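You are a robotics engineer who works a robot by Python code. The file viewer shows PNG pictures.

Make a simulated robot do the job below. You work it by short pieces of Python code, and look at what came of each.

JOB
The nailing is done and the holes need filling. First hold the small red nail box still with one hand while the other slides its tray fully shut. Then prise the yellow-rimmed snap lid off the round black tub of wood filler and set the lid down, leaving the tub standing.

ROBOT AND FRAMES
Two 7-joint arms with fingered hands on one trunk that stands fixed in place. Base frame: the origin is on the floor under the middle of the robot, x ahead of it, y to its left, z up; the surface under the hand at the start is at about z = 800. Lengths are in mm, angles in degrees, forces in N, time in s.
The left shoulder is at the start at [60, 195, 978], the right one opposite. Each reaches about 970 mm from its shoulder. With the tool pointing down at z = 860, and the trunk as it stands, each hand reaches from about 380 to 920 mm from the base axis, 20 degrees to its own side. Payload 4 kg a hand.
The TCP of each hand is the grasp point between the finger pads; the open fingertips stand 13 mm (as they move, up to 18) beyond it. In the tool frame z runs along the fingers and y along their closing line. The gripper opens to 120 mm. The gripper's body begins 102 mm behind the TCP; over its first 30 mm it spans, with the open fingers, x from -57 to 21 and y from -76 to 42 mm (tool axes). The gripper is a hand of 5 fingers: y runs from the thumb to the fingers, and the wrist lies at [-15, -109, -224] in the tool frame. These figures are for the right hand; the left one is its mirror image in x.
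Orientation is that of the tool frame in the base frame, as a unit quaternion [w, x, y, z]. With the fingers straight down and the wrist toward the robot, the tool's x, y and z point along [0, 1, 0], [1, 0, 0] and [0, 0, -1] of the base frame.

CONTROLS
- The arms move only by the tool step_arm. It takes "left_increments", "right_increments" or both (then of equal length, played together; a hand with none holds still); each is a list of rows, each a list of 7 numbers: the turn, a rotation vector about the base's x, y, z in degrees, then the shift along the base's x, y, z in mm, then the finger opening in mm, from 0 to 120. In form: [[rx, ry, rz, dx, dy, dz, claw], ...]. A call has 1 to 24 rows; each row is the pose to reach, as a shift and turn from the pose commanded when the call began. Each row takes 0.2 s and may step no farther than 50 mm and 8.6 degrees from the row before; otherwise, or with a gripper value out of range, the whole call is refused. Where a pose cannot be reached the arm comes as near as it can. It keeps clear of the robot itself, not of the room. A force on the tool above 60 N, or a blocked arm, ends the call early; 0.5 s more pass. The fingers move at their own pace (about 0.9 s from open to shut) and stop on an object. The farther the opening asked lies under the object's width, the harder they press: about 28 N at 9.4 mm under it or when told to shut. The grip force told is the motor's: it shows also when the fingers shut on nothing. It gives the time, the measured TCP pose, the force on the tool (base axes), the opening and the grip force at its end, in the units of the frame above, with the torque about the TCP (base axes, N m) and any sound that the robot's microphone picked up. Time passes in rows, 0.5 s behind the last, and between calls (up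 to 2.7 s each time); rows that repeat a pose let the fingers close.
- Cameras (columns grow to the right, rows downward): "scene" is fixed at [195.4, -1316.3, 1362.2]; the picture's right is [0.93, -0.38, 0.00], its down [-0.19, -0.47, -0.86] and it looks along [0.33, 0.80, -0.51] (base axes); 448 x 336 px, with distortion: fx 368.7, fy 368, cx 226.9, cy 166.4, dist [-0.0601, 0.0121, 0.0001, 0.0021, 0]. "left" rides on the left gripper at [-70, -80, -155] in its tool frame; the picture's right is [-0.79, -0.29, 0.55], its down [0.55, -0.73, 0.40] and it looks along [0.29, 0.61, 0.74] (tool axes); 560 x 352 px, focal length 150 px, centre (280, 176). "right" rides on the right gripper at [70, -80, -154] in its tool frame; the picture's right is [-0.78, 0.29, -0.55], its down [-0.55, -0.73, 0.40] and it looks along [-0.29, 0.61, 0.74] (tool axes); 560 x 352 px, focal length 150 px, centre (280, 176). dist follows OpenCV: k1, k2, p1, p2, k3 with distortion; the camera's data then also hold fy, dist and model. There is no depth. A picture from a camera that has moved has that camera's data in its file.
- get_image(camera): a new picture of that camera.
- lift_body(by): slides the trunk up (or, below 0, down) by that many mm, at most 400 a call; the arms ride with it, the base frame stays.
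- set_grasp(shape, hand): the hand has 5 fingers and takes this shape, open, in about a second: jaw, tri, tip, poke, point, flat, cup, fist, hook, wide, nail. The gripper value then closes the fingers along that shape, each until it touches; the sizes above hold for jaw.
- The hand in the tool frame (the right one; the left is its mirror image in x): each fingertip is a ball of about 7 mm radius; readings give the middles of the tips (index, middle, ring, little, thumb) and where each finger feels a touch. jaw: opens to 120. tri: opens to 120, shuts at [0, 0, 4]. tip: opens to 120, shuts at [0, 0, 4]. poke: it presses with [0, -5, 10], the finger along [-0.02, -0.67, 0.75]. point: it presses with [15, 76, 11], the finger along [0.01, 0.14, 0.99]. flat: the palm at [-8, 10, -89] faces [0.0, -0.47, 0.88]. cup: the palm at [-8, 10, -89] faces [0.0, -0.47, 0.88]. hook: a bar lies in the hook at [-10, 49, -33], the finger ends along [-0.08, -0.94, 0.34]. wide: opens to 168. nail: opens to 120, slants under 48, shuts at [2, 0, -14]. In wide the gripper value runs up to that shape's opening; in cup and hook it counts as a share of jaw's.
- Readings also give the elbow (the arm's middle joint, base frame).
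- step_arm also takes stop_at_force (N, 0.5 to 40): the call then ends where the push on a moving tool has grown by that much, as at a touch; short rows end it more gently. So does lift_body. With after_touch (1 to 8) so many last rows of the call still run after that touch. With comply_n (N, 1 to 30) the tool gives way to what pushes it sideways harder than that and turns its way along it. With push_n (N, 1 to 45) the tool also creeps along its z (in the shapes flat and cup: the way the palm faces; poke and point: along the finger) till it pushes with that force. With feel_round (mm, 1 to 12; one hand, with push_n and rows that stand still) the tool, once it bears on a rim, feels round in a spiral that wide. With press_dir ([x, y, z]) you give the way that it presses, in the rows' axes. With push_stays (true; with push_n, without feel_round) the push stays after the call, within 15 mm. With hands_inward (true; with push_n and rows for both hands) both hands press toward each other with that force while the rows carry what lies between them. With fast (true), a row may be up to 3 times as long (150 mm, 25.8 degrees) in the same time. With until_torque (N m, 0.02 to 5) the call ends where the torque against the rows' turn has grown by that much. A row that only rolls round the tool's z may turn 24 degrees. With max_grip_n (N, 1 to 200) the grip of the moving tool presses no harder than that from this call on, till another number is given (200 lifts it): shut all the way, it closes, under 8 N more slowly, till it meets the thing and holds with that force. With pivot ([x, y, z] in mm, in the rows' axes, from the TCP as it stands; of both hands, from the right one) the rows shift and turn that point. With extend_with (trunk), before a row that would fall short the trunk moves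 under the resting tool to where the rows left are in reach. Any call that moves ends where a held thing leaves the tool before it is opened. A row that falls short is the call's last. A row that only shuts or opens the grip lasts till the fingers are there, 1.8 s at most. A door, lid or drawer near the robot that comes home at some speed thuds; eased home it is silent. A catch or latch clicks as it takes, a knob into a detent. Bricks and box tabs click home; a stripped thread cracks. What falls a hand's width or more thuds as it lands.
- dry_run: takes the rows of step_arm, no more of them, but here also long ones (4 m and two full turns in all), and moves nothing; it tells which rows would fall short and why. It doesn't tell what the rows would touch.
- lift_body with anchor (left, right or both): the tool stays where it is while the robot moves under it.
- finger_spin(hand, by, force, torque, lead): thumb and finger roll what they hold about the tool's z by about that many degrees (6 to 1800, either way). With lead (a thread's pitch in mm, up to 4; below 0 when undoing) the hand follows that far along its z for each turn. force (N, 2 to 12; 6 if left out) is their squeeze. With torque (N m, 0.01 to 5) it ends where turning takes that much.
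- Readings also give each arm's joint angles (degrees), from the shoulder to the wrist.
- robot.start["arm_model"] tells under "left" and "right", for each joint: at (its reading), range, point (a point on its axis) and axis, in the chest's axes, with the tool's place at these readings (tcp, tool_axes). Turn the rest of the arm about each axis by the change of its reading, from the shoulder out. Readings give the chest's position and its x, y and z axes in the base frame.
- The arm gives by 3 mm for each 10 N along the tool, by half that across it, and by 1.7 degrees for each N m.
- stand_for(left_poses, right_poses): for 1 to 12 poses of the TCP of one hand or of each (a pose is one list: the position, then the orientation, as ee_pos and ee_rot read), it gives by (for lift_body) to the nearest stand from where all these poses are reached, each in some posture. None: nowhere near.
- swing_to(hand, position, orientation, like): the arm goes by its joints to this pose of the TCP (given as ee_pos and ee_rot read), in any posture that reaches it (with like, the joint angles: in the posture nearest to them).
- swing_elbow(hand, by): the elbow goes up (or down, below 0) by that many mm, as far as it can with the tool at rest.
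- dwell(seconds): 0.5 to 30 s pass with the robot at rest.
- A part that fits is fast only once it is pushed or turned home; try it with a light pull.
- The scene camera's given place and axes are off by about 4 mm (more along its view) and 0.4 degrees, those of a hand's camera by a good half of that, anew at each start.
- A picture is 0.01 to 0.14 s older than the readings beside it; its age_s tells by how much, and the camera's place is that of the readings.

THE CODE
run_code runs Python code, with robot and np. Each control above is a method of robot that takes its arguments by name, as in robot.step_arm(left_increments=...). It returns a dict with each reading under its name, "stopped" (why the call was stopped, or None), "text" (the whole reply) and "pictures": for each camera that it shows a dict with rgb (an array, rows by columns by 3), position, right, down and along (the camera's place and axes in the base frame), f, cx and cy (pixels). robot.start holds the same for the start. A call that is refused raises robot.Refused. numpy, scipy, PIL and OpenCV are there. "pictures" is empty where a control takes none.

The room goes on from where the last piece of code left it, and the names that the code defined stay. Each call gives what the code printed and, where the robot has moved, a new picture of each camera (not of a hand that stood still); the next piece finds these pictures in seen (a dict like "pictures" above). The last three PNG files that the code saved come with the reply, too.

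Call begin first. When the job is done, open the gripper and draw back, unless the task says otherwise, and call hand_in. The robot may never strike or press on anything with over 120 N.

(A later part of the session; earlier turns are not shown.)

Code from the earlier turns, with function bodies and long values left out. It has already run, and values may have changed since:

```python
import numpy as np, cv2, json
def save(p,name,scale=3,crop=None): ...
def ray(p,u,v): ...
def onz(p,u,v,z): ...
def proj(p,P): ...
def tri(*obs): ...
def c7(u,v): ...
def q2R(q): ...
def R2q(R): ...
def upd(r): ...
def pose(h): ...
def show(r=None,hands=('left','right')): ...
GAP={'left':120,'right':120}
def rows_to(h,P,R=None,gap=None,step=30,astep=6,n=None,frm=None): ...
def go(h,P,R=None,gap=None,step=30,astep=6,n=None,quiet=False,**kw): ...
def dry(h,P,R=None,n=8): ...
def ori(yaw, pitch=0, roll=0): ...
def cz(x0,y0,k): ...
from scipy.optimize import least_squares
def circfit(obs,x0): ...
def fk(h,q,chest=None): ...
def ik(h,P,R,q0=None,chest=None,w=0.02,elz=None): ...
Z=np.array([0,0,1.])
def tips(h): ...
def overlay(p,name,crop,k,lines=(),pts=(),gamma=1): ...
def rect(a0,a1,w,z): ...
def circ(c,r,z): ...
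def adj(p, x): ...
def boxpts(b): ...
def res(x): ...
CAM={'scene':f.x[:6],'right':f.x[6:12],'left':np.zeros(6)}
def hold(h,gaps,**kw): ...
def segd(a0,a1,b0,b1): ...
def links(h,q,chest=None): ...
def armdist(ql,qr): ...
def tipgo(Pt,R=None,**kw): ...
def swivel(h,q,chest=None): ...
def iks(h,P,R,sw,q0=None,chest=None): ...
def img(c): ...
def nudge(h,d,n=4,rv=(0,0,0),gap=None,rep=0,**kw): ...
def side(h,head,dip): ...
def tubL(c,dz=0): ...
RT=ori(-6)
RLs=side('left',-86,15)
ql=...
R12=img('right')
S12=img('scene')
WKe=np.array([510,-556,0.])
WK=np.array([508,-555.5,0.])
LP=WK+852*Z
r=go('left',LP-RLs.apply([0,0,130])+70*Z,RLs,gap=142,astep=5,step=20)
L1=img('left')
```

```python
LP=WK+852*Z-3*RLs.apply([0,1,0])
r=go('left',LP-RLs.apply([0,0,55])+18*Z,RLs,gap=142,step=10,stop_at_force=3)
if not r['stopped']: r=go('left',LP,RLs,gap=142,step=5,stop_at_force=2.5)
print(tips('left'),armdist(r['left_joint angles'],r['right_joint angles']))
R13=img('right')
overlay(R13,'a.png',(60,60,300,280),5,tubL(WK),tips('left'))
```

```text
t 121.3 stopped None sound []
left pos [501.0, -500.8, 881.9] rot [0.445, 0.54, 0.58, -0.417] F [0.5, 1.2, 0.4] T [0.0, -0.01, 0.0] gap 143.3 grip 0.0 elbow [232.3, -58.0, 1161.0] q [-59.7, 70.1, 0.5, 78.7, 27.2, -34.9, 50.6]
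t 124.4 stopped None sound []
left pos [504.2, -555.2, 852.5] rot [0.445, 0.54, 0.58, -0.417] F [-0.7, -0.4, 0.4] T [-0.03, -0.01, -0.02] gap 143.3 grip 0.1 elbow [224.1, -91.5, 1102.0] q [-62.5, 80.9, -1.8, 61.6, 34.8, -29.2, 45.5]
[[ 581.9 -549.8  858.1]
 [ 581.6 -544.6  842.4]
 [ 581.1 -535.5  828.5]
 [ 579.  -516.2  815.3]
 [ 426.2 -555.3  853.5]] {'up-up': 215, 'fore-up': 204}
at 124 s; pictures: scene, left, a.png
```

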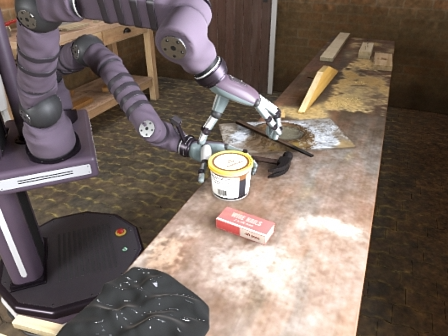

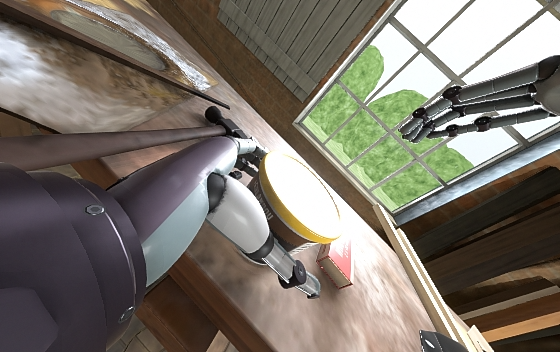

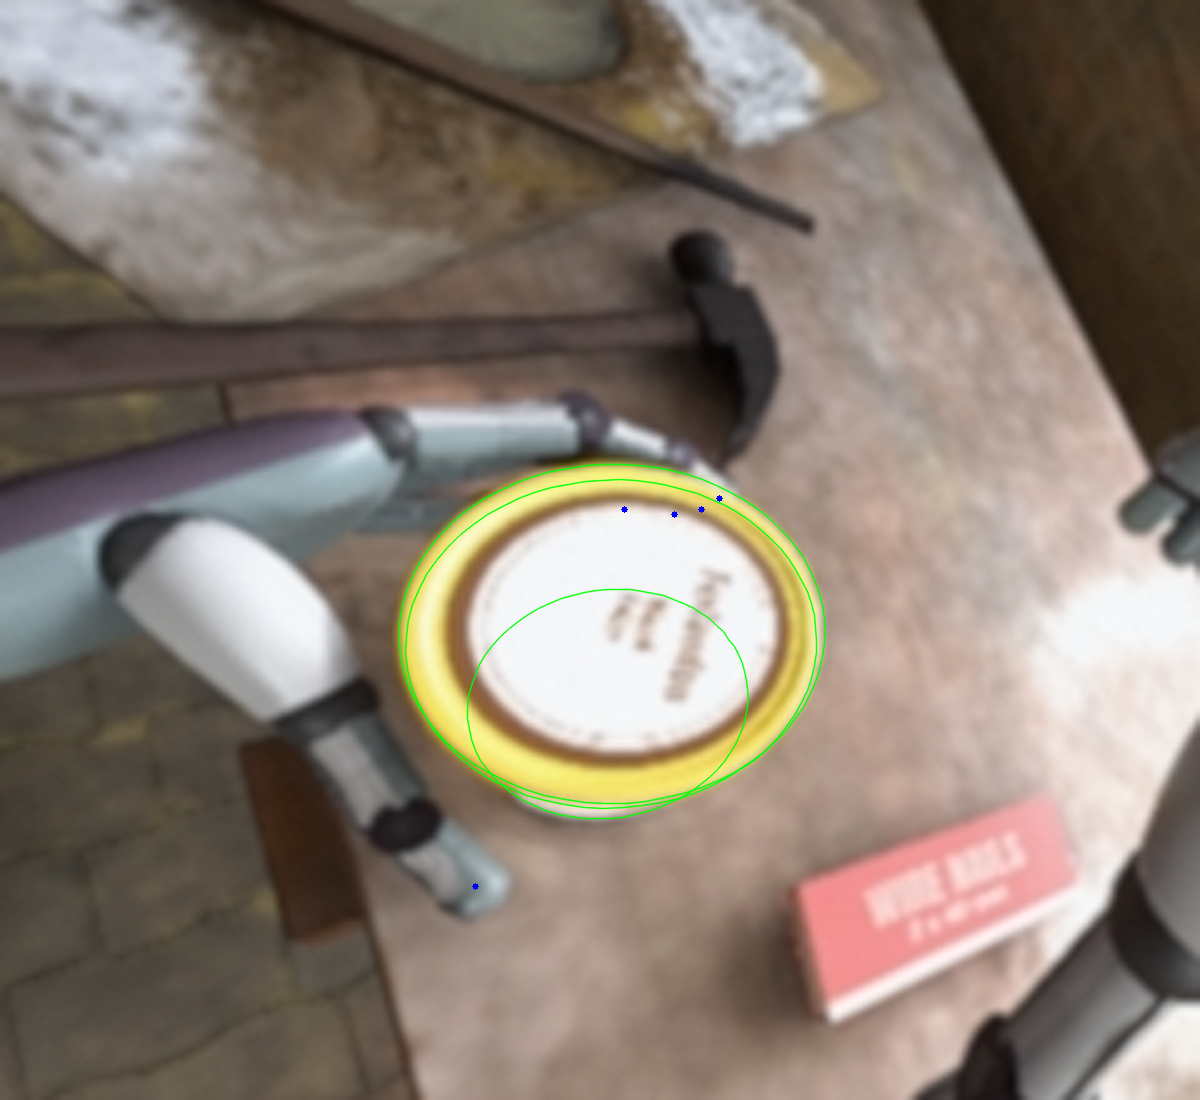

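```python
r=hold('left',[132,124,118,113,108,103,98,94,92,92,92],max_grip_n=30)
print(tips('left'))
R13=img('right');S13=img('scene')
overlay(R13,'a.png',(100,120,260,260),7,tubL(WK),tips('left'))
overlay(S13,'c.png',(180,125,280,210),11,tubL(WK),tips('left'))
```

```text
t 128.9 stopped None sound []
left pos [504.0, -555.2, 852.6] rot [0.447, 0.54, 0.58, -0.416] F [-1.0, -0.6, 0.0] T [0.01, -0.13, 0.1] gap 105.8 grip 28.2 elbow [223.4, -93.3, 1104.3] q [-62.6, 81.0, -1.9, 61.7, 34.9, -29.5, 45.3]
    left_mean force [-0.78, -0.05, -0.02]
    left_touch [[-5.8, 57.4, 4.6], [11.6, 55.7, 4.2], [26.7, 55.7, 0.2], None, [-1.6, -45.9, -12.2]]
[[ 565.  -557.4  857.4]
 [ 563.4 -553.   840.5]
 [ 562.9 -543.4  825.4]
 [ 562.3 -525.6  814.8]
 [ 452.2 -565.   851. ]]
at 129 s; pictures: scene, left, a.png, c.png
```

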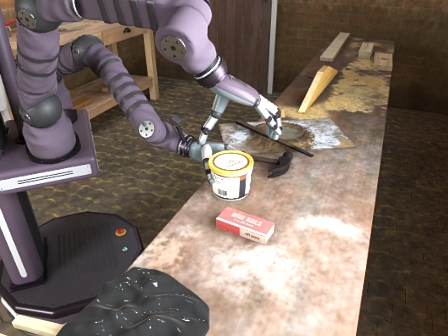

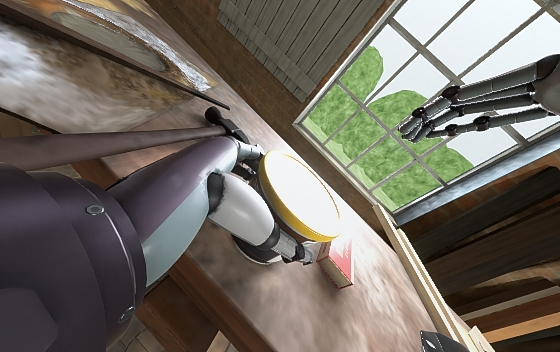

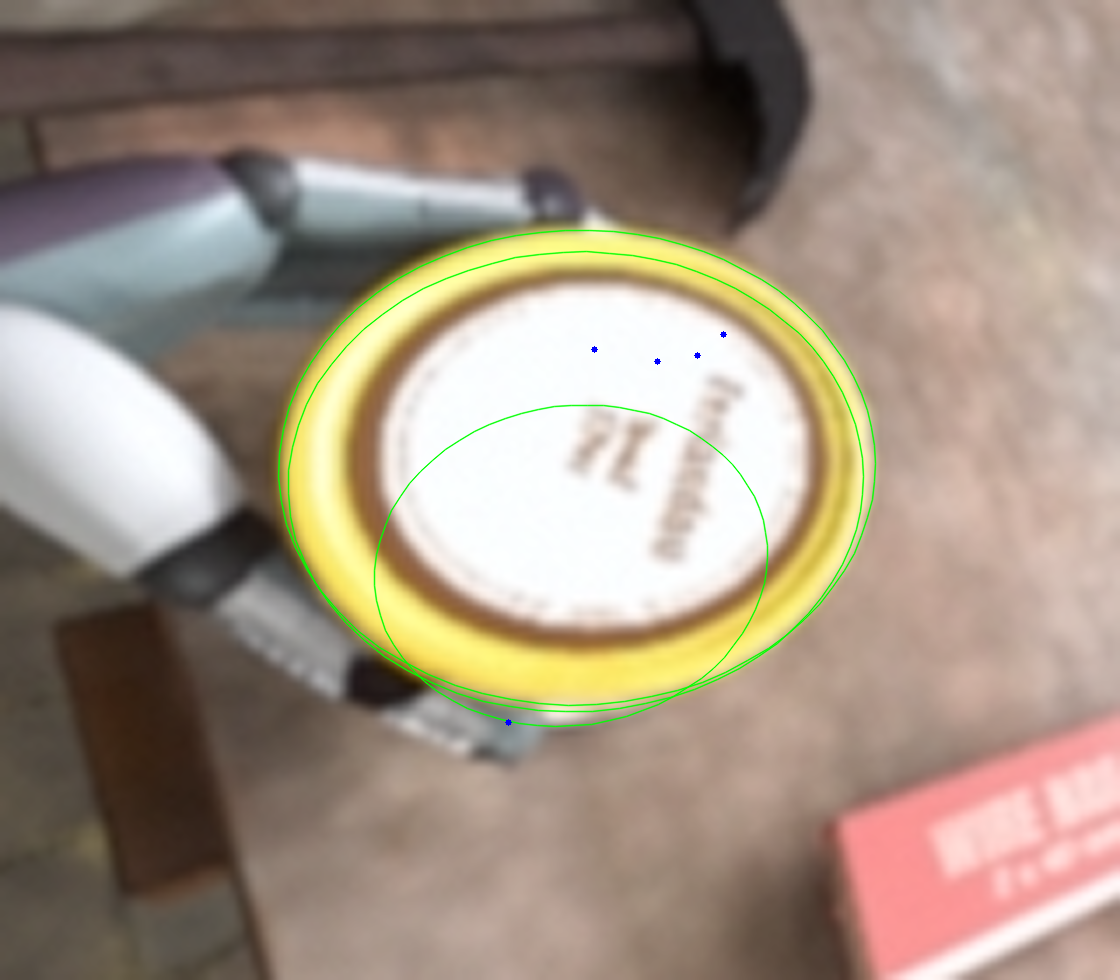

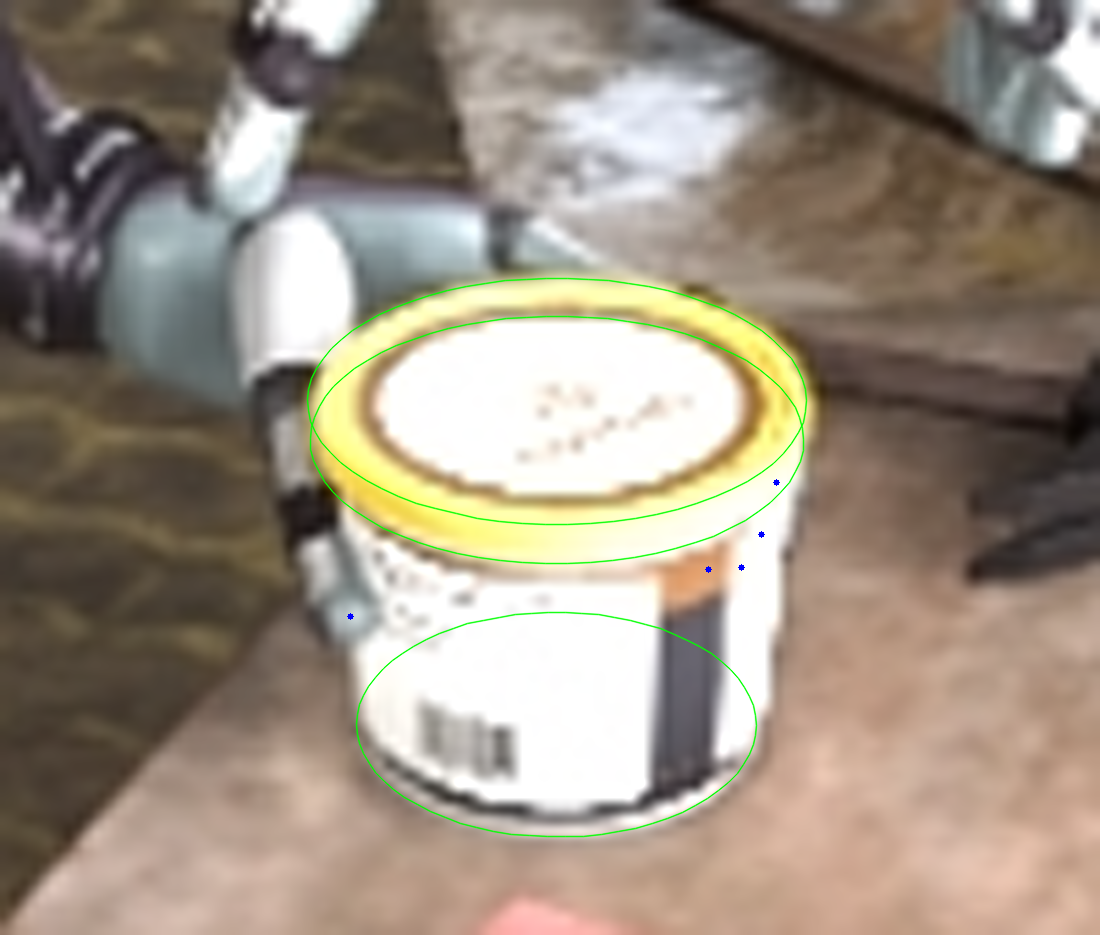

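```python
WK=np.array([509,-555.5,0.])
TP=WK+889.5*Z+RT.apply([4,-1.5,0])
r=go('right',TP+60*Z,RT,gap=138,step=15)
print(armdist(r['left_joint angles'],r['right_joint angles']))
if not r['stopped']: r=go('right',TP+15*Z,RT,gap=138,step=8,stop_at_force=3)
print(tips('right'))
R14=img('right');L14=img('left')
overlay(R14,'a.png',(170,100,400,330),5,tubL(WK),tips('right'))
overlay(L14,'b.png',(200,90,420,310),5,tubL(WK),tips('right'))
```

```text
t 131.2 stopped None sound []
right pos [508.6, -549.7, 949.4] rot [0.001, 0.744, 0.669, -0.002] F [0.5, -0.7, 0.5] T [0.0, 0.03, 0.01] gap 138.2 grip 0.1 elbow [116.6, -354.5, 1291.5] q [47.2, 5.6, 18.9, 97.7, -3.7, 33.7, -27.6]
{'up-up': 210, 'fore-up': 201, 'hand-hand': 172}
t 133.4 stopped None sound []
right pos [508.3, -552.1, 903.5] rot [-0.003, 0.743, 0.67, 0.002] F [0.3, 0.7, -0.2] T [0.03, 0.0, 0.02] gap 138.2 grip 0.0 elbow [125.7, -367.6, 1279.9] q [48.2, 8.5, 18.1, 100.5, -1.7, 28.3, -30.9]
[[ 584.9 -553.8  903.5]
 [ 582.8 -571.6  903.8]
 [ 580.6 -587.2  908.7]
 [ 580.1 -603.8  927.7]
 [ 432.1 -543.6  906. ]]
at 133 s; pictures: scene, right, a.png, b.png
```

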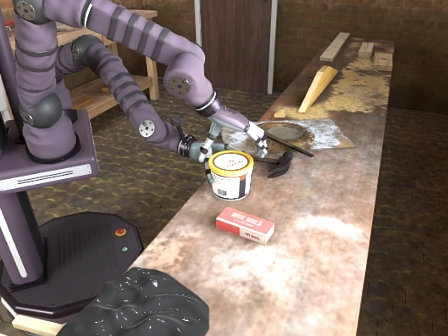

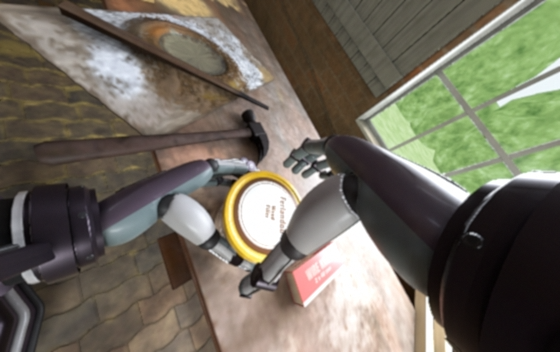

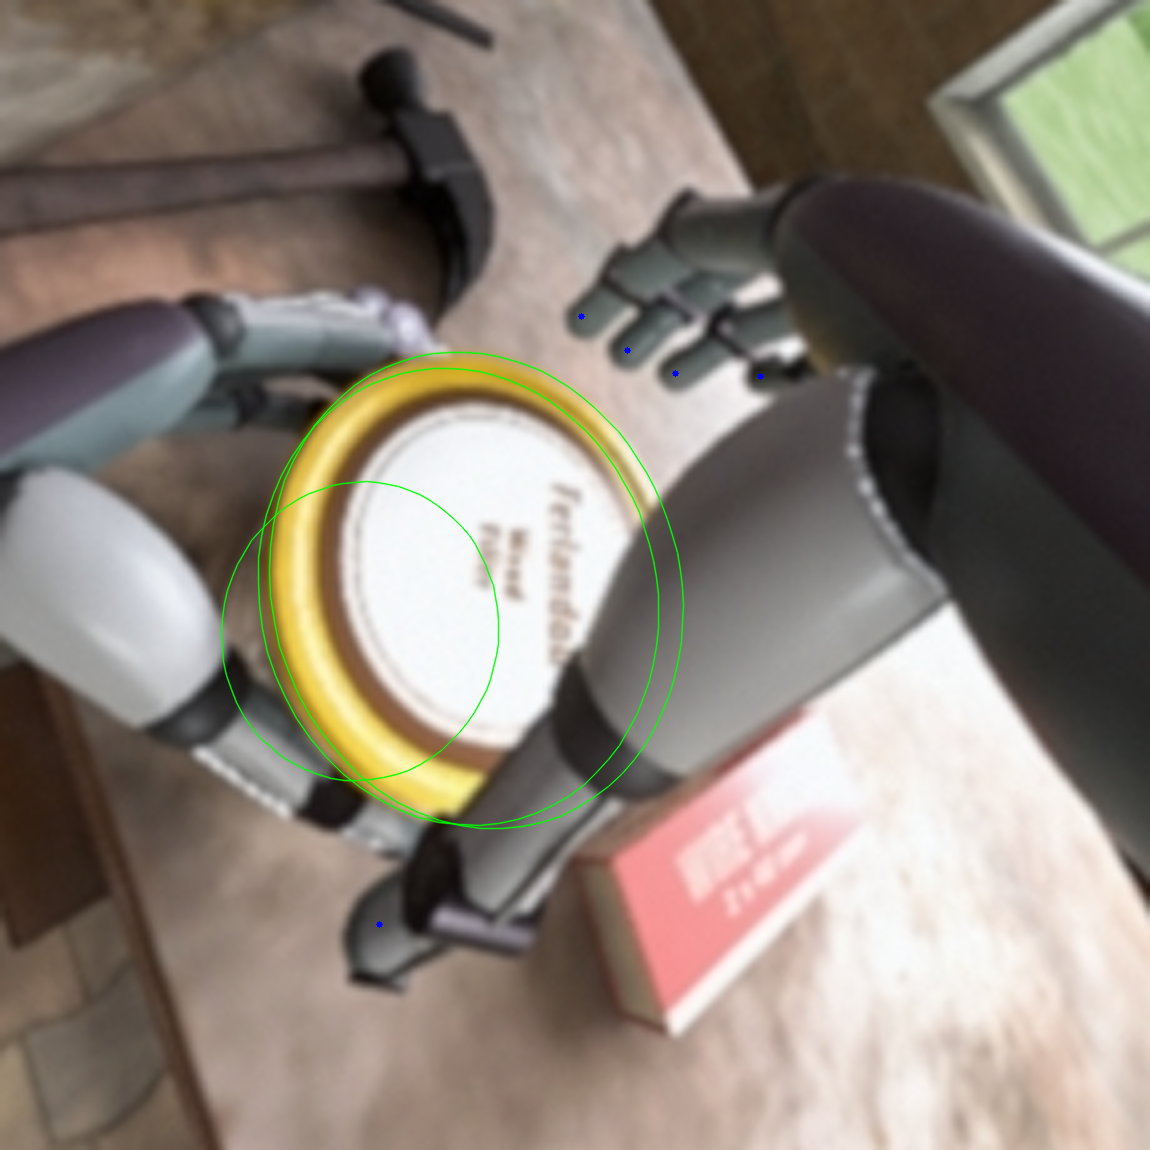

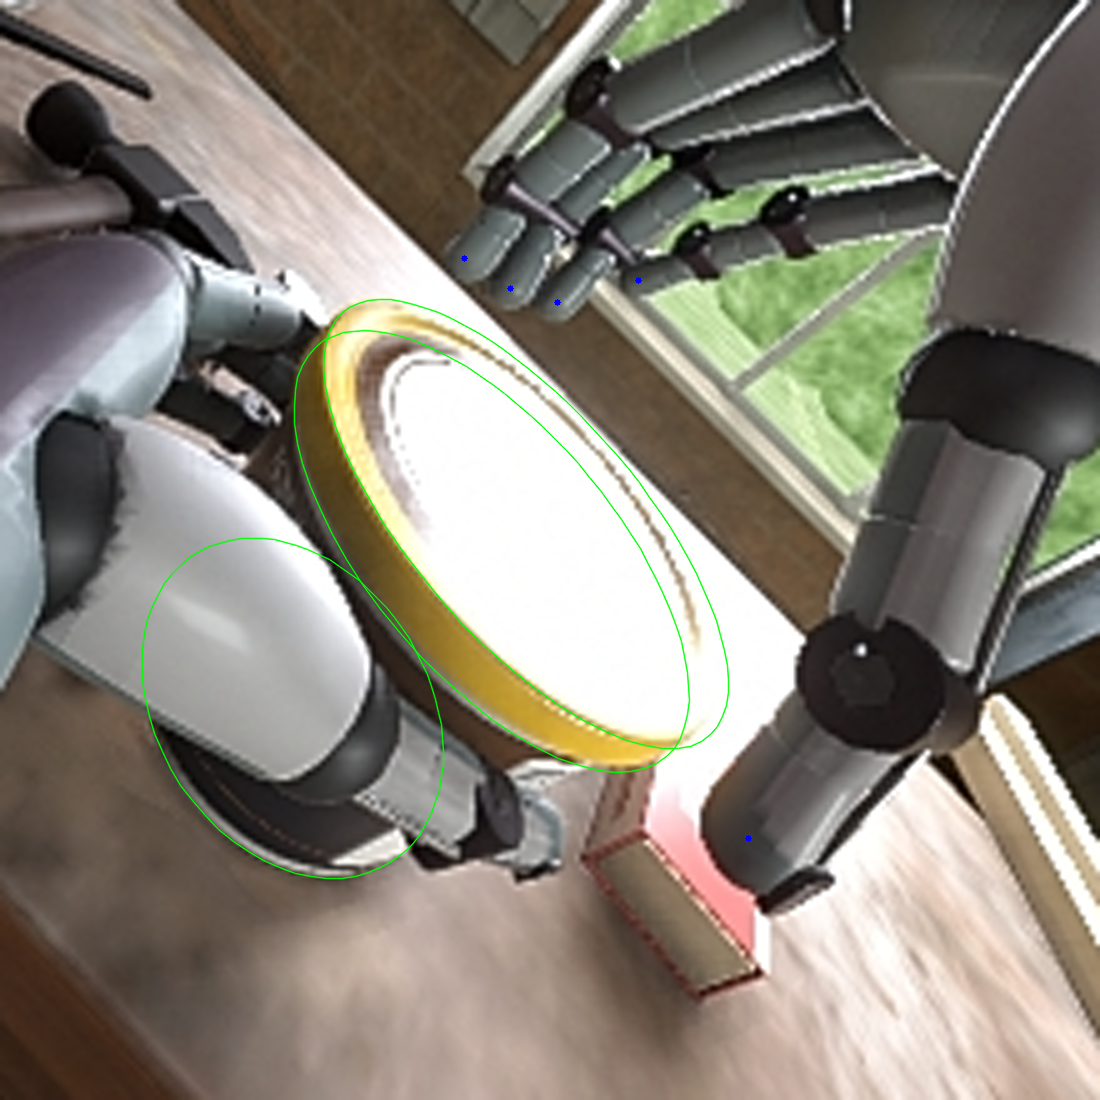

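```python
r=nudge('right',[0.3,0.3,-14.5],n=5,stop_at_force=3)
if not r['stopped']:
    r=hold('right',[132,127,123,119,115,110,106,102,102,102],max_grip_n=30)
show(r,('left',)); print(tips('right'))
R14=img('right');L14=img('left')
overlay(L14,'b.png',(200,100,400,300),5,[],tips('right'))
```

```text
t 134.8 stopped None sound []
right pos [508.5, -552.6, 890.3] rot [-0.003, 0.743, 0.67, 0.002] F [-0.5, 0.0, 0.2] T [0.01, -0.04, 0.0] gap 138.2 grip 0.0 elbow [128.2, -373.8, 1279.5] q [52.6, 9.7, 22.5, 101.5, -3.6, 26.4, -29.9]
t 138.6 stopped None sound []
right pos [507.0, -553.4, 891.7] rot [-0.006, 0.742, 0.671, 0.0] F [-2.7, -1.2, 3.5] T [0.02, 0.25, 0.14] gap 110.9 grip 26.2 elbow [125.2, -373.3, 1277.8] q [52.5, 9.8, 22.5, 101.2, -4.0, 27.1, -29.8]
    right_mean force [-1.19, -0.16, 1.34]
    right_touch [[6.4, 58.6, 5.9], [-10.0, 58.3, 5.6], [-26.6, 55.0, -0.1], None, [1.0, -57.5, -1.3]]
t 138.6 stopped None sound []
left pos [504.4, -555.0, 852.7] rot [0.446, 0.54, 0.581, -0.415] F [1.1, -0.3, 0.0] T [0.04, -0.04, 0.01] gap 106.3 grip 28.8 elbow [223.4, -93.3, 1104.3] q [-62.6, 81.0, -1.9, 61.5, 35.1, -29.2, 45.2]
    left_mean force [1.69, -0.6, 0.25]
    left_touch [[-5.3, 56.2, 4.8], [11.9, 54.3, 5.0], [26.9, 54.9, 0.5], None, [-0.9, -46.9, -12.1]]
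[[ 570.7 -554.3  885.8]
 [ 569.8 -571.2  885.8]
 [ 563.6 -587.2  891.4]
 [ 565.1 -601.5  905.6]
 [ 444.  -546.2  889.3]]
at 139 s; pictures: scene, right, b.png
```

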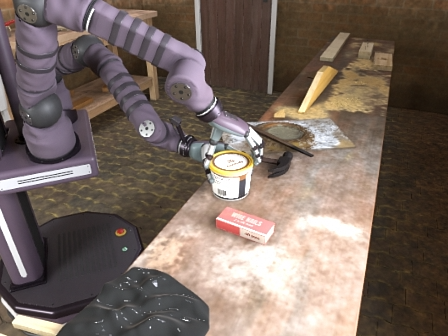

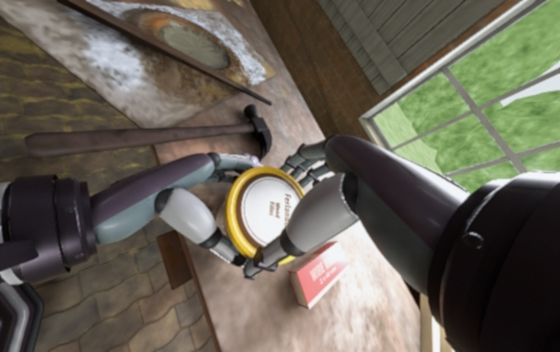

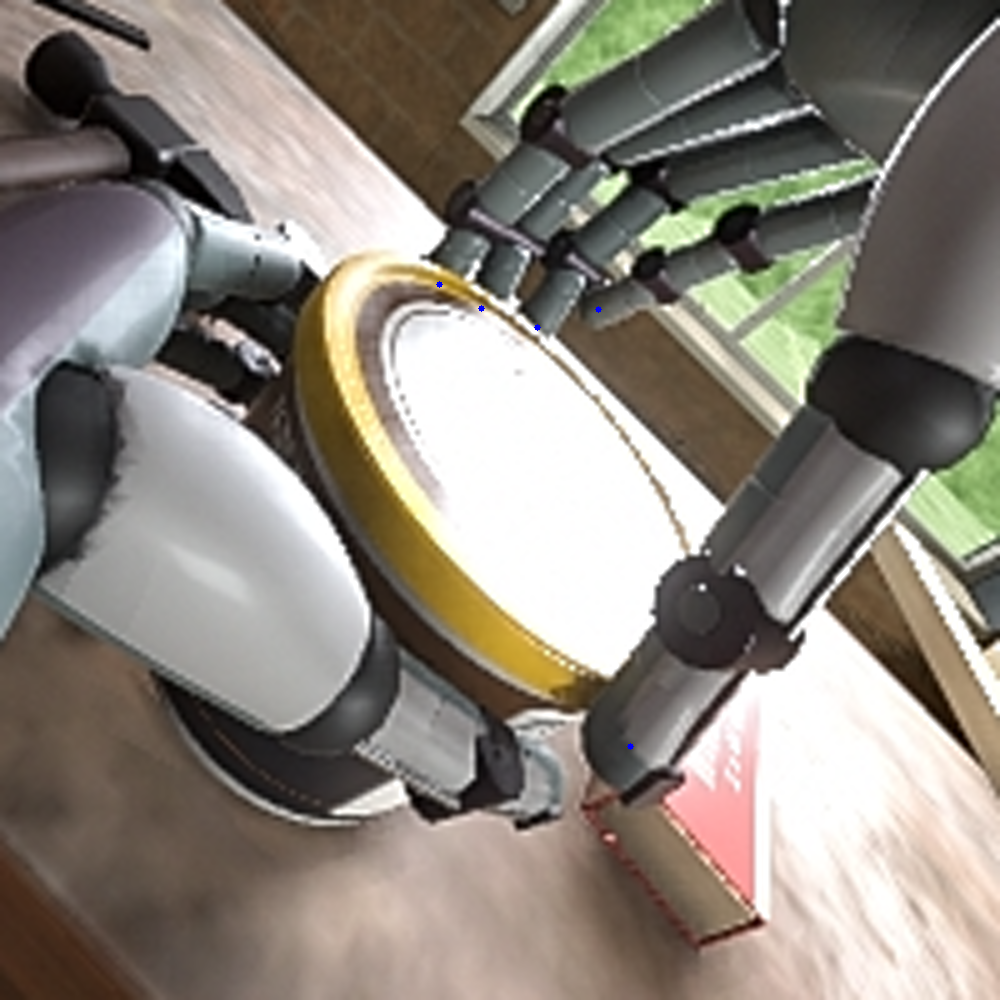

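```python
yt=RT.apply([0,1,0]); ax=np.cross(yt,Z)
def prise(deg,up,n=4):
    rows=[[*map(float,ax*deg*k/n),0,0,float(up*k/n),GAP['right']] for k in range(1,n+1)]; rows+=[rows[-1]]*2
    r=upd(robot.step_arm(right_increments=rows,pivot=[float(x) for x in -58*yt])); show(r)
    print([l for l in r['text'].split('\n') if not l.startswith(('left','right','chest','trunk','t:'))]); return r
for i in range(2):
    r=prise(2.5,1)
    if r['stopped']: break
L14=img('left')
overlay(L14,'b.png',(200,100,400,300),5,[],tips('right'))
```

```text
t 140.1 stopped None sound []
left pos [505.3, -554.5, 855.0] rot [0.448, 0.542, 0.578, -0.415] F [-1.4, 0.8, 2.3] T [-0.01, -0.17, 0.0] gap 106.1 grip 28.0 elbow [223.4, -93.3, 1104.3] q [-62.6, 80.9, -1.9, 61.8, 34.6, -29.5, 45.4]
    left_mean force [-0.67, 0.5, 1.35]
    left_touch [[-7.2, 54.8, 5.3], [10.9, 54.7, 4.9], [27.2, 53.8, -0.6], None, [-0.7, -47.1, -12.3]]
right pos [507.3, -552.9, 892.0] rot [0.004, 0.743, 0.669, 0.01] F [0.2, 0.1, -3.1] T [0.12, 0.73, 0.07] gap 115.3 grip 27.7 elbow [124.9, -369.0, 1279.7] q [53.7, 9.1, 23.2, 101.9, -1.2, 25.8, -32.3]
    right_mean force [-1.04, -1.8, -1.77]
    right_touch [[6.2, 59.2, 5.0], [-9.9, 59.4, 6.0], [-25.6, 55.0, -0.6], None, [0.8, -57.2, -1.5]]
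['stops so far: 1']
t 141.4 stopped None sound []
left pos [504.8, -555.7, 855.3] rot [0.452, 0.543, 0.576, -0.411] F [-0.5, 0.9, 3.8] T [-0.08, -0.53, 0.04] gap 105.2 grip 27.8 elbow [223.4, -93.3, 1104.3] q [-62.7, 81.0, -2.0, 61.8, 34.2, -30.0, 45.5]
    left_mean force [-1.46, 0.51, 3.49]
    left_touch [[-6.8, 55.4, 6.2], [10.2, 53.1, 4.6], [26.9, 54.1, -0.2], None, [0.1, -47.8, -10.9]]
right pos [506.3, -553.0, 894.0] rot [0.017, 0.742, 0.669, 0.021] F [-1.7, -1.1, -5.8] T [0.12, 0.98, -0.02] gap 115.6 grip 27.7 elbow [122.7, -368.6, 1279.6] q [55.7, 8.3, 24.4, 102.7, 3.0, 24.1, -36.7]
    right_mean force [-0.63, -0.12, -5.88]
    right_touch [[6.0, 59.0, 4.8], [-11.4, 58.9, 4.7], [-26.3, 53.9, 0.2], None, [1.3, -57.2, -0.4]]
['stops so far: 1']
at 141 s; pictures: scene, right, b.png
```

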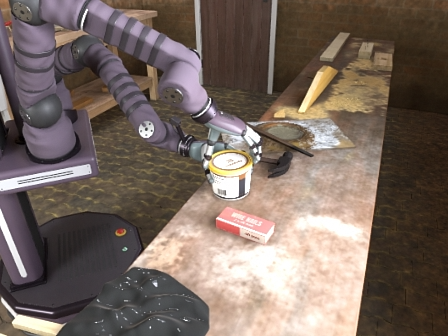

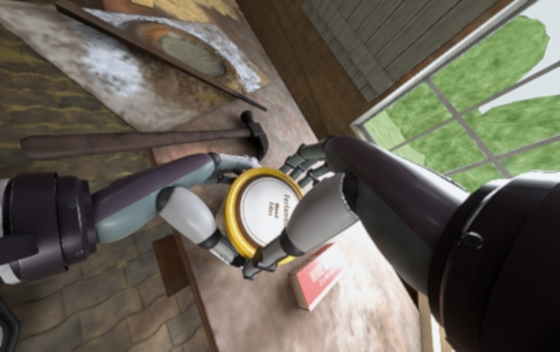

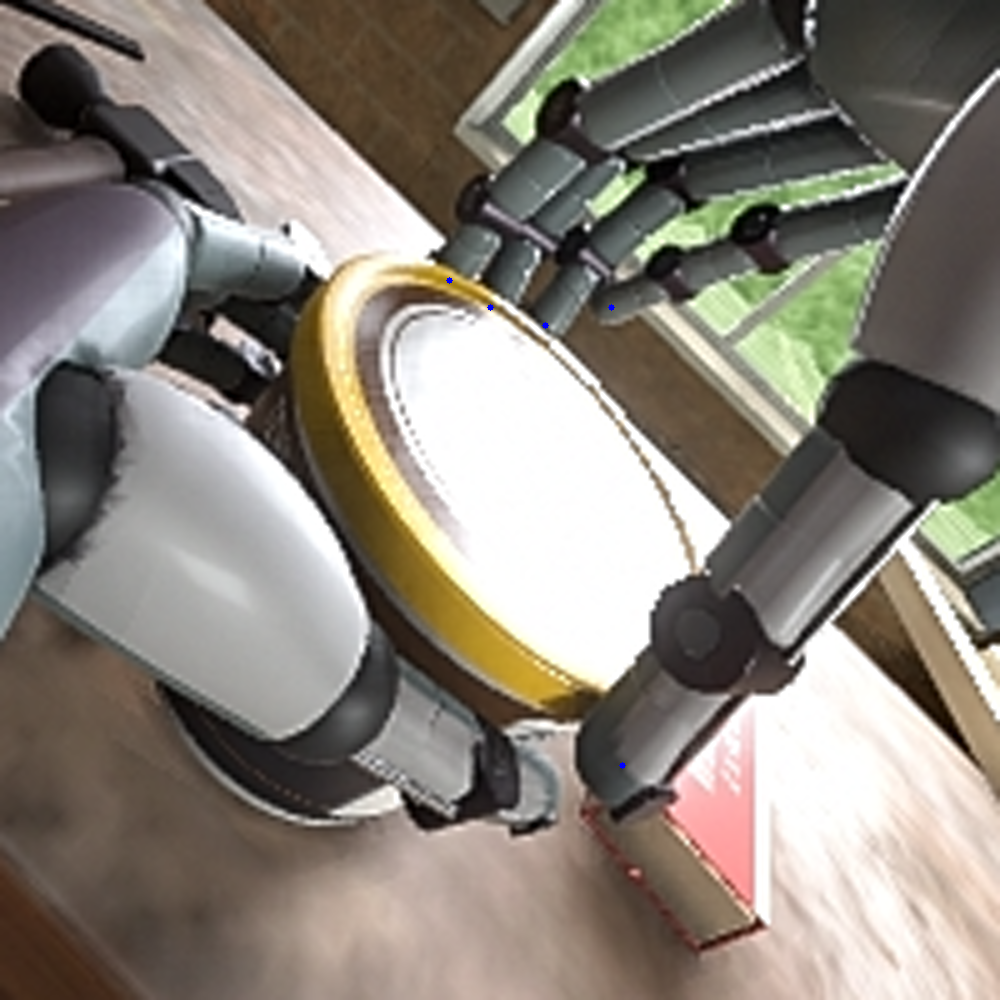

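```python
def both(rdeg,rup,ldeg,ldown,n=4):
    R_=[[*map(float,ax*rdeg*k/n),0,0,float((rup+58*np.radians(rdeg))*k/n),GAP['right']] for k in range(1,n+1)]; R_+=[R_[-1]]*2
    L_=[[*map(float,-ax*ldeg*k/n),0,0,float(-ldown*k/n),GAP['left']] for k in range(1,n+1)]; L_+=[L_[-1]]*2
    r=upd(robot.step_arm(right_increments=R_,left_increments=L_)); show(r)
    print([l for l in r['text'].split('\n') if not l.startswith(('left','right','chest','trunk','t:'))]); return r
r=both(1,1,1,3)
L14=img('left')
overlay(L14,'b.png',(200,100,400,300),5,[],tips('right'))
```

```text
t 142.7 stopped None sound [('heard', 'pop')]
left pos [504.5, -555.1, 851.9] rot [0.445, 0.541, 0.581, -0.415] F [-0.4, 0.0, 3.5] T [0.04, -0.42, -0.02] gap 105.1 grip 28.1 elbow [225.0, -94.6, 1101.1] q [-62.6, 81.1, -2.1, 61.1, 35.5, -28.8, 44.6]
    left_mean force [-0.35, -0.27, 4.51]
    left_touch [[-7.2, 54.5, 5.0], [10.4, 54.3, 5.1], [27.1, 53.1, -0.5], None, [-2.2, -48.2, -10.1]]
right pos [507.5, -551.3, 900.0] rot [0.035, 0.742, 0.669, 0.036] F [0.9, -0.4, -0.5] T [0.0, -0.02, 0.0] gap 111.1 grip 27.0 elbow [115.3, -371.0, 1283.5] q [57.9, 7.5, 26.0, 103.1, 8.4, 22.6, -41.9]
    right_mean force [-0.09, -0.58, -0.1]
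    right_touch [[4.8, 58.7, 5.3], [-9.3, 58.6, 4.7], [-26.0, 53.3, 0.5], None, [0.1, -57.3, -0.3]]
['heard: pop', 'stops so far: 1']
at 143 s; pictures: scene, right, b.png
```

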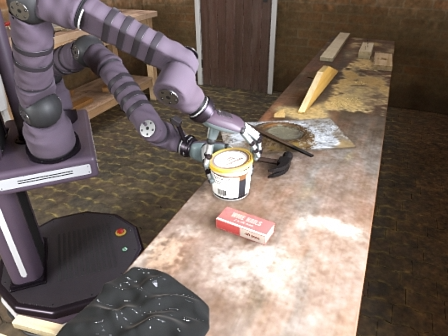

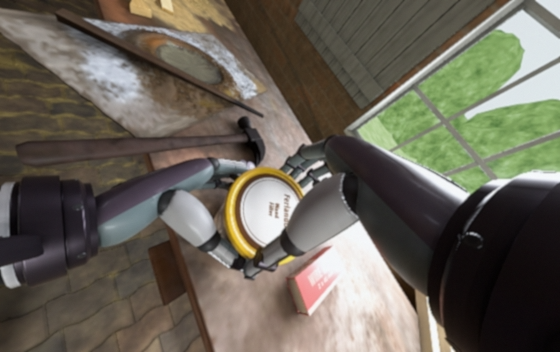

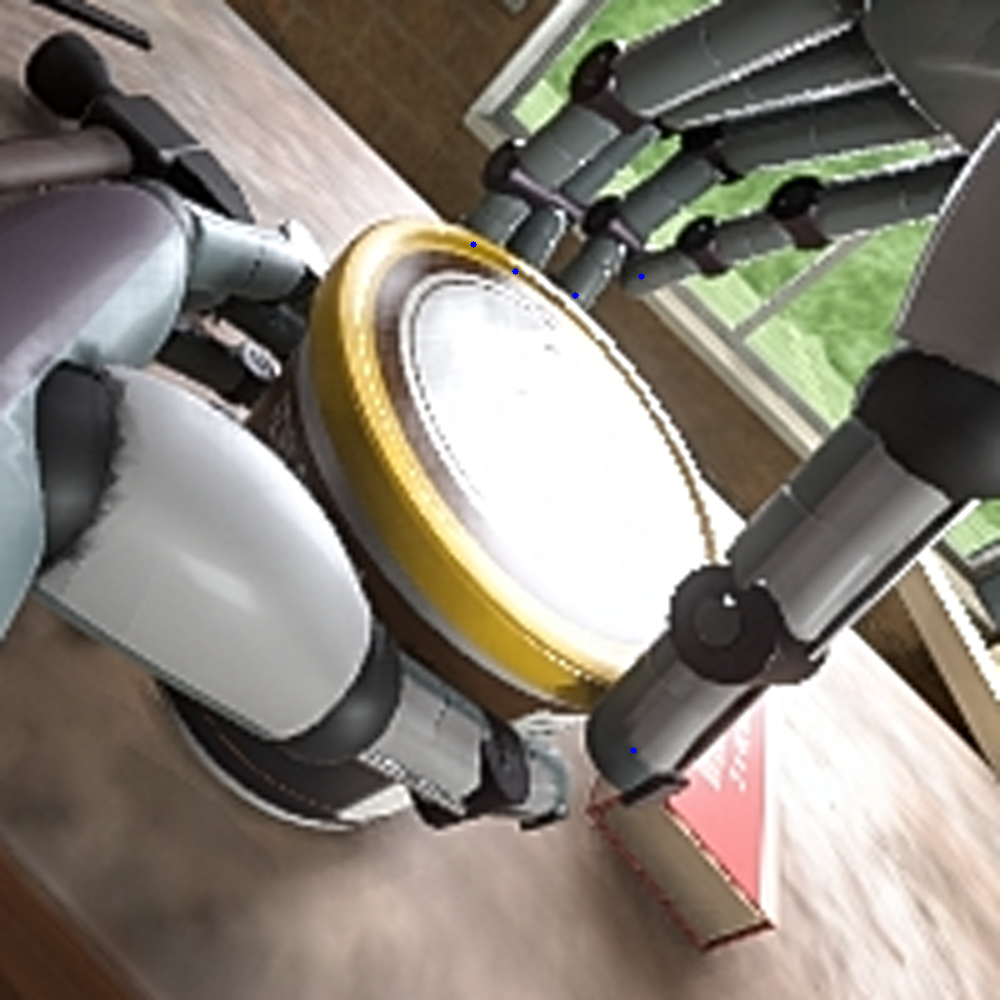

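```python
r=nudge('right',[0,0,20],n=6,stop_at_force=5)
if not r['stopped']:
    p,_=pose('right'); r=go('right',p+35*Z,RT,n=6)
show(r,('left',))
L15=img('left')
overlay(L15,'b.png',(200,60,440,300),4,[],[])
RT2=ori(-35)
LID=np.array([645,-685,0.])
print(dry('right',LID+812*Z,RT2))
```

```text
t 144.3 stopped None sound []
right pos [508.0, -551.2, 918.5] rot [0.035, 0.742, 0.669, 0.036] F [-0.2, -0.2, -0.3] T [-0.01, -0.02, -0.04] gap 111.1 grip 27.2 elbow [112.0, -361.6, 1287.9] q [57.3, 6.0, 25.8, 101.8, 7.8, 25.1, -40.4]
    right_touch [[5.5, 59.5, 4.8], [-8.9, 58.9, 4.8], [-25.5, 53.6, 1.3], None, [0.1, -57.2, -0.2]]
t 146.2 stopped None sound []
right pos [507.1, -552.3, 954.3] rot [0.002, 0.742, 0.67, -0.001] F [0.0, 0.4, -0.3] T [0.03, 0.01, -0.03] gap 110.6 grip 26.7 elbow [112.0, -356.5, 1292.0] q [52.6, 5.4, 24.6, 97.3, -4.1, 34.2, -27.7]
    right_touch [[4.7, 58.6, 4.1], [-10.9, 58.7, 4.6], [-26.0, 54.2, 0.8], None, [1.3, -57.4, -0.1]]
t 146.2 stopped None sound []
left pos [504.6, -555.1, 852.0] rot [0.444, 0.54, 0.582, -0.415] F [-1.3, -0.4, 5.0] T [0.05, -0.28, 0.07] gap 105.2 grip 28.2 elbow [225.0, -94.6, 1101.1] q [-62.6, 81.1, -2.1, 61.0, 35.9, -28.5, 44.5]
    left_touch [[-7.6, 54.7, 5.3], [10.1, 54.3, 5.1], [26.8, 53.5, 0.2], None, [-1.3, -48.4, -10.2]]
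every row is in reach
right fingertips at the last pose, as now bent (base frame): [[700.0, -717.0, 807.0], [690.0, -731.0, 807.0], [678.0, -742.0, 811.0], [672.0, -755.0, 827.0], [594.0, -649.0, 809.0]]
at 146 s; pictures: scene, right, b.png
```

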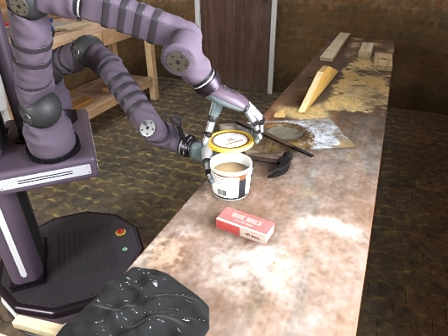

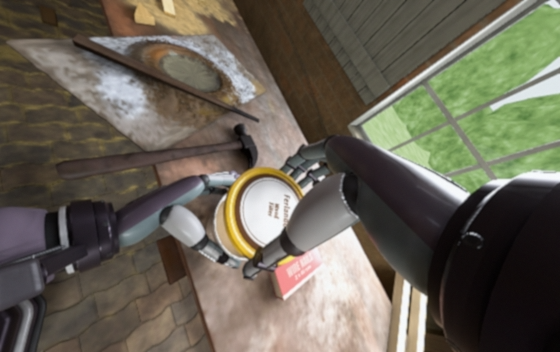

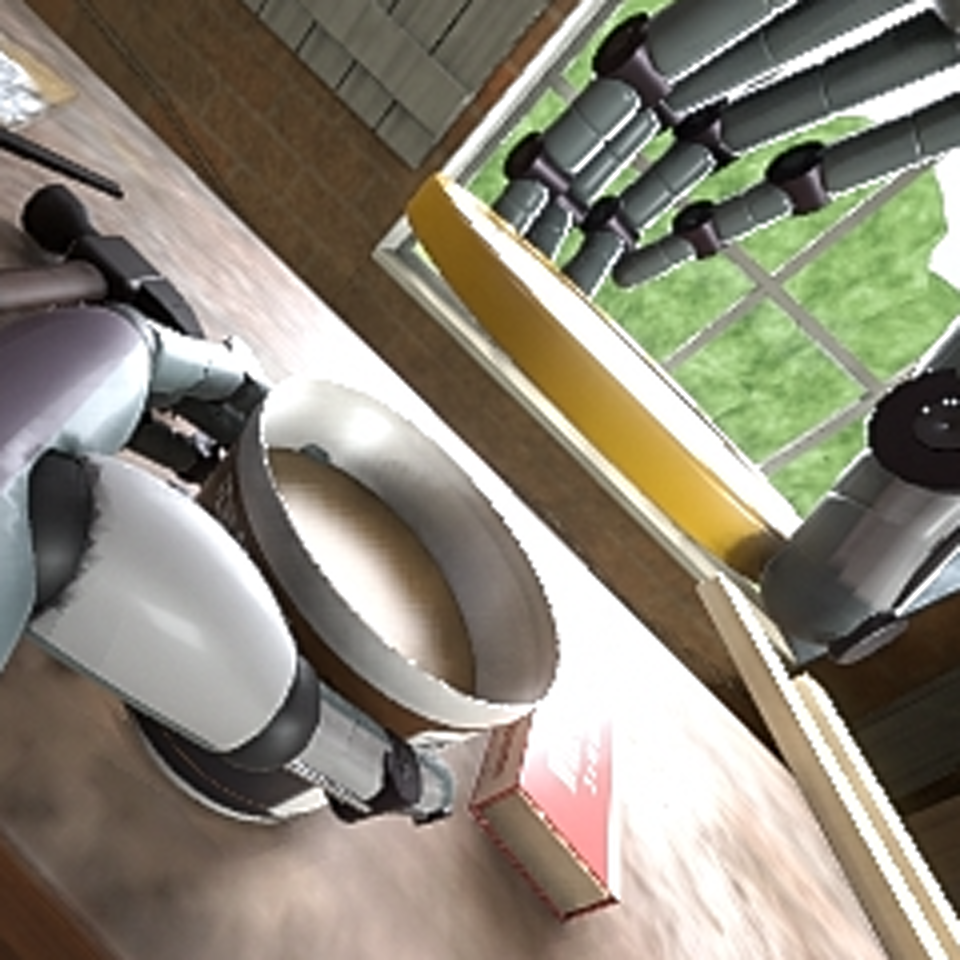

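```python
r=go('right',LID+945*Z,RT2,step=15,astep=3)
if not r['stopped']: r=go('right',LID+828*Z,RT2,step=12)
if not r['stopped']: r=nudge('right',[0,0,-18],n=12,stop_at_force=3)
print(tips('right'))
S16=img('scene')
overlay(S16,'c.png',(190,120,350,260),7,[],tips('right'))
```

```text
t 149.3 stopped None sound []
right pos [644.9, -685.5, 944.4] rot [-0.002, 0.888, 0.461, 0.001] F [-0.6, 0.5, 0.3] T [0.01, -0.02, 0.03] gap 110.1 grip 23.9 elbow [259.2, -407.9, 1179.3] q [35.6, 36.1, 11.2, 54.2, -33.0, 45.0, 14.0]
    right_touch [[4.3, 57.8, 4.7], [-9.8, 58.0, 5.1], [-26.5, 53.7, 1.5], None, [1.0, -59.4, 1.2]]
t 151.9 stopped stopped in row 10 (right hand): the held thing left the tool; the commanded pose is now the measured one sound []
right pos [645.5, -685.2, 839.9] rot [0.005, 0.888, 0.46, 0.001] F [0.4, 0.9, 0.4] T [-0.01, -0.02, 0.02] gap 100.7 grip 0.2 elbow [262.9, -416.1, 1164.7] q [36.5, 39.2, 6.1, 65.8, -36.7, 29.5, 20.6]
[[ 696.1 -714.   835.4]
 [ 686.5 -728.1  835.6]
 [ 677.2 -739.9  840.3]
 [ 671.  -754.1  855.6]
 [ 598.2 -651.8  835.2]]
at 152 s; pictures: scene, right, c.png
```

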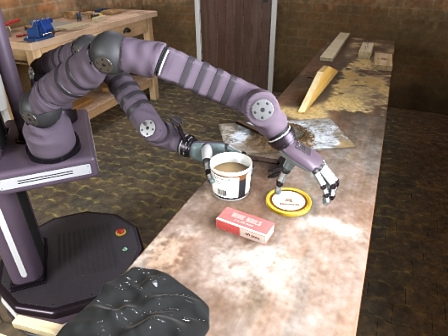

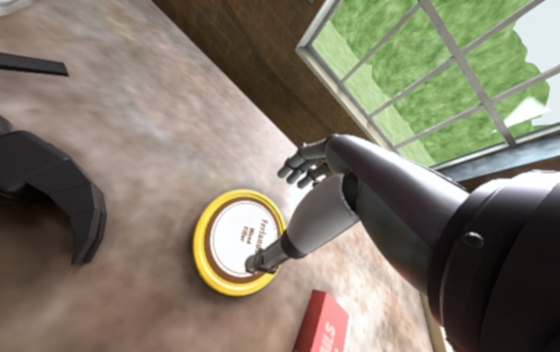

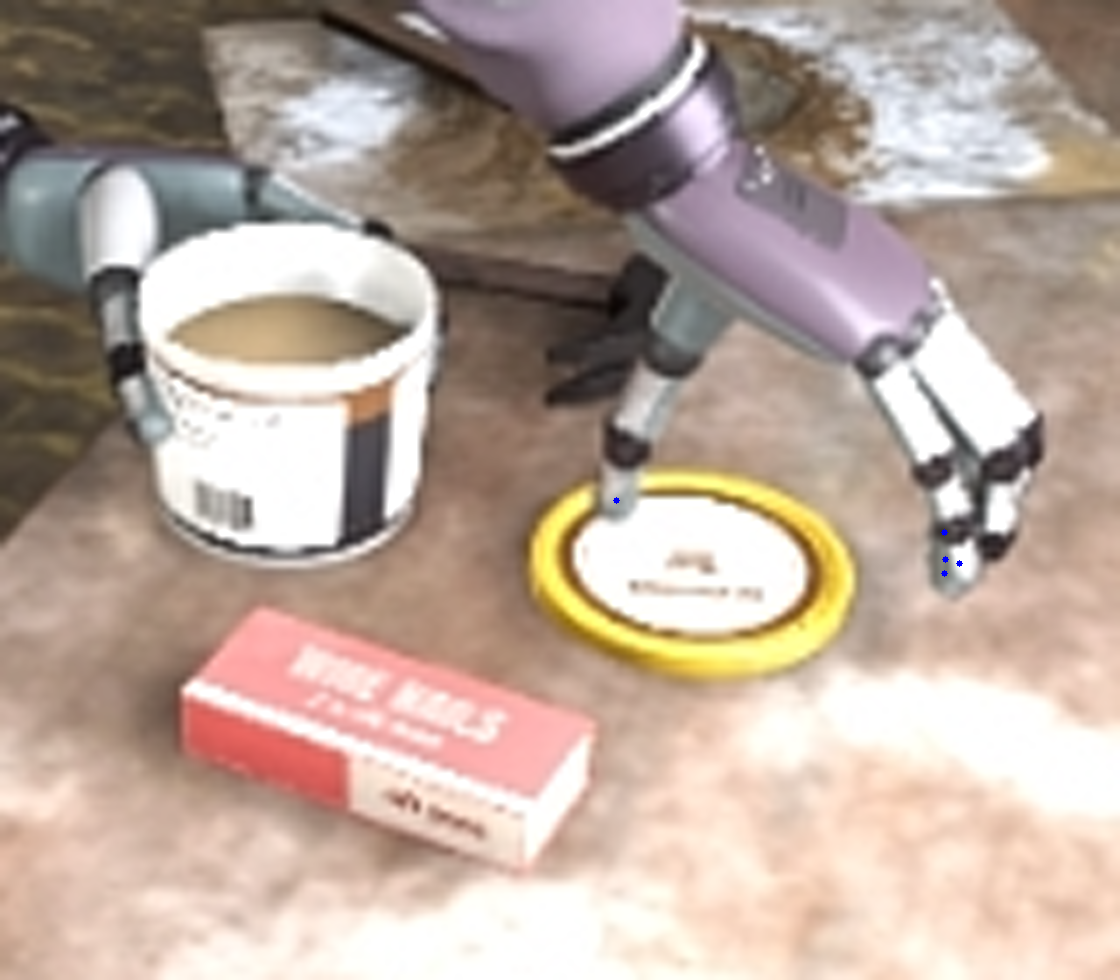

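```python
print(r['text'][-400:])
R16=adj(seen['right'],CAM['right'])
def ymask_pts(p,roi):
    im=p['rgb'][roi[1]:roi[3],roi[0]:roi[2]]
    im=cv2.resize(im,None,fx=4,fy=4,interpolation=cv2.INTER_CUBIC).astype(int)
    m=((im[...,0]-im[...,2]>85)&(im[...,1]-im[...,2]>65)).astype(np.uint8)
    c=max(cv2.findContours(m,cv2.RETR_EXTERNAL,cv2.CHAIN_APPROX_NONE)[0],key=len)
    h=cv2.convexHull(c)[:,0]; return (h+.5)/4-.5+roi[:2]
for p,roi in ((S16,(255,180,320,225)),(R16,(180,175,300,305))):
    P=np.array([onz(p,*t,807) for t in ymask_pts(p,roi)])[:,:2]
    f=least_squares(lambda x:np.linalg.norm(P-x[:2],axis=1)-x[2],[615,-675,58],loss='soft_l1'); print(f.x)
r=nudge('right',[0,0,25],n=3,gap=140,rep=2)
```

```text
36.7, 29.5, 20.6]
right_elbow: [262.9, -416.1, 1164.7]
right joints allow a turn about the tool's z of: [50.0, -40.0]
trunk travel left (down, up): [-402.0, 188.0]
chest position: [1.8, -2.7, 979.2]
chest axes: [[1.0, 0.0, -0.0017], [0.0001, 1.0, 0.0026], [0.0017, -0.0026, 1.0]]
stops so far: 1
stopped in row 10 (right hand): the held thing left the tool; the commanded pose is now the measured one
[ 625.3 -664.8   62.5]
[ 624.  -662.6   58.1]
t 153.5 stopped None sound []
right pos [646.0, -685.1, 866.0] rot [0.005, 0.888, 0.46, 0.001] F [0.0, -0.3, 0.0] T [0.02, 0.03, 0.01] gap 138.8 grip 0.1 elbow [261.3, -415.6, 1169.9] q [36.5, 38.0, 7.5, 63.8, -35.9, 32.8, 19.1]
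    right_mean force [-0.08, -0.24, 0.39]
at 153 s; pictures: scene, right
```

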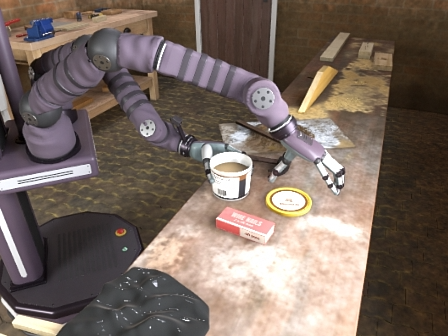

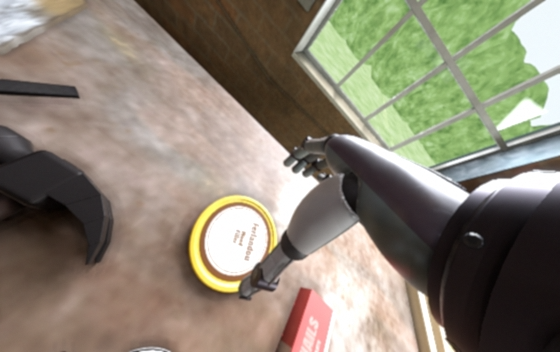

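```python
LID=np.array([624.5,-663.3,0.])
RT3=ori(-12,1.0)
P=LID+RT3.apply([4,0,0])*np.array([1,1,0])
r=go('right',P+850*Z,RT3,gap=132,astep=4)
r=go('right',P+826*Z,RT3,gap=132,step=6,stop_at_force=3)
R17=img('right')
overlay(R17,'a.png',(190,110,370,320),5,[circ(LID,58.3,812),circ(LID,58.3,801)],tips('right'))
print(tips('right'),r['right_fingertips'])
```

```text
t 155.2 stopped None sound []
right pos [623.3, -659.5, 849.0] rot [0.005, 0.777, 0.63, 0.004] F [-0.2, 0.5, -0.3] T [0.01, -0.03, 0.01] gap 132.6 grip 0.2 elbow [221.1, -449.1, 1166.6] q [51.3, 36.5, 27.5, 67.8, -26.0, 34.3, -14.8]
t 156.6 stopped None sound []
right pos [627.2, -658.2, 825.0] rot [0.006, 0.777, 0.63, 0.006] F [-0.5, -0.3, -0.1] T [0.0, 0.04, 0.0] gap 132.6 grip 0.1 elbow [223.2, -450.5, 1160.7] q [51.5, 37.9, 26.6, 69.2, -26.0, 31.1, -14.9]
[[ 700.2 -666.6  824.2]
 [ 696.4 -684.4  825.2]
 [ 693.5 -699.9  828.6]
 [ 687.3 -715.1  846.1]
 [ 555.9 -644.   825.8]] [[6.9, 73.1, 2.0], [-11.3, 73.1, 1.0], [-27.1, 73.5, -2.4], [-43.2, 70.9, -20.0], [-0.8, -72.7, -2.0]]
at 157 s; pictures: scene, right, a.png
```

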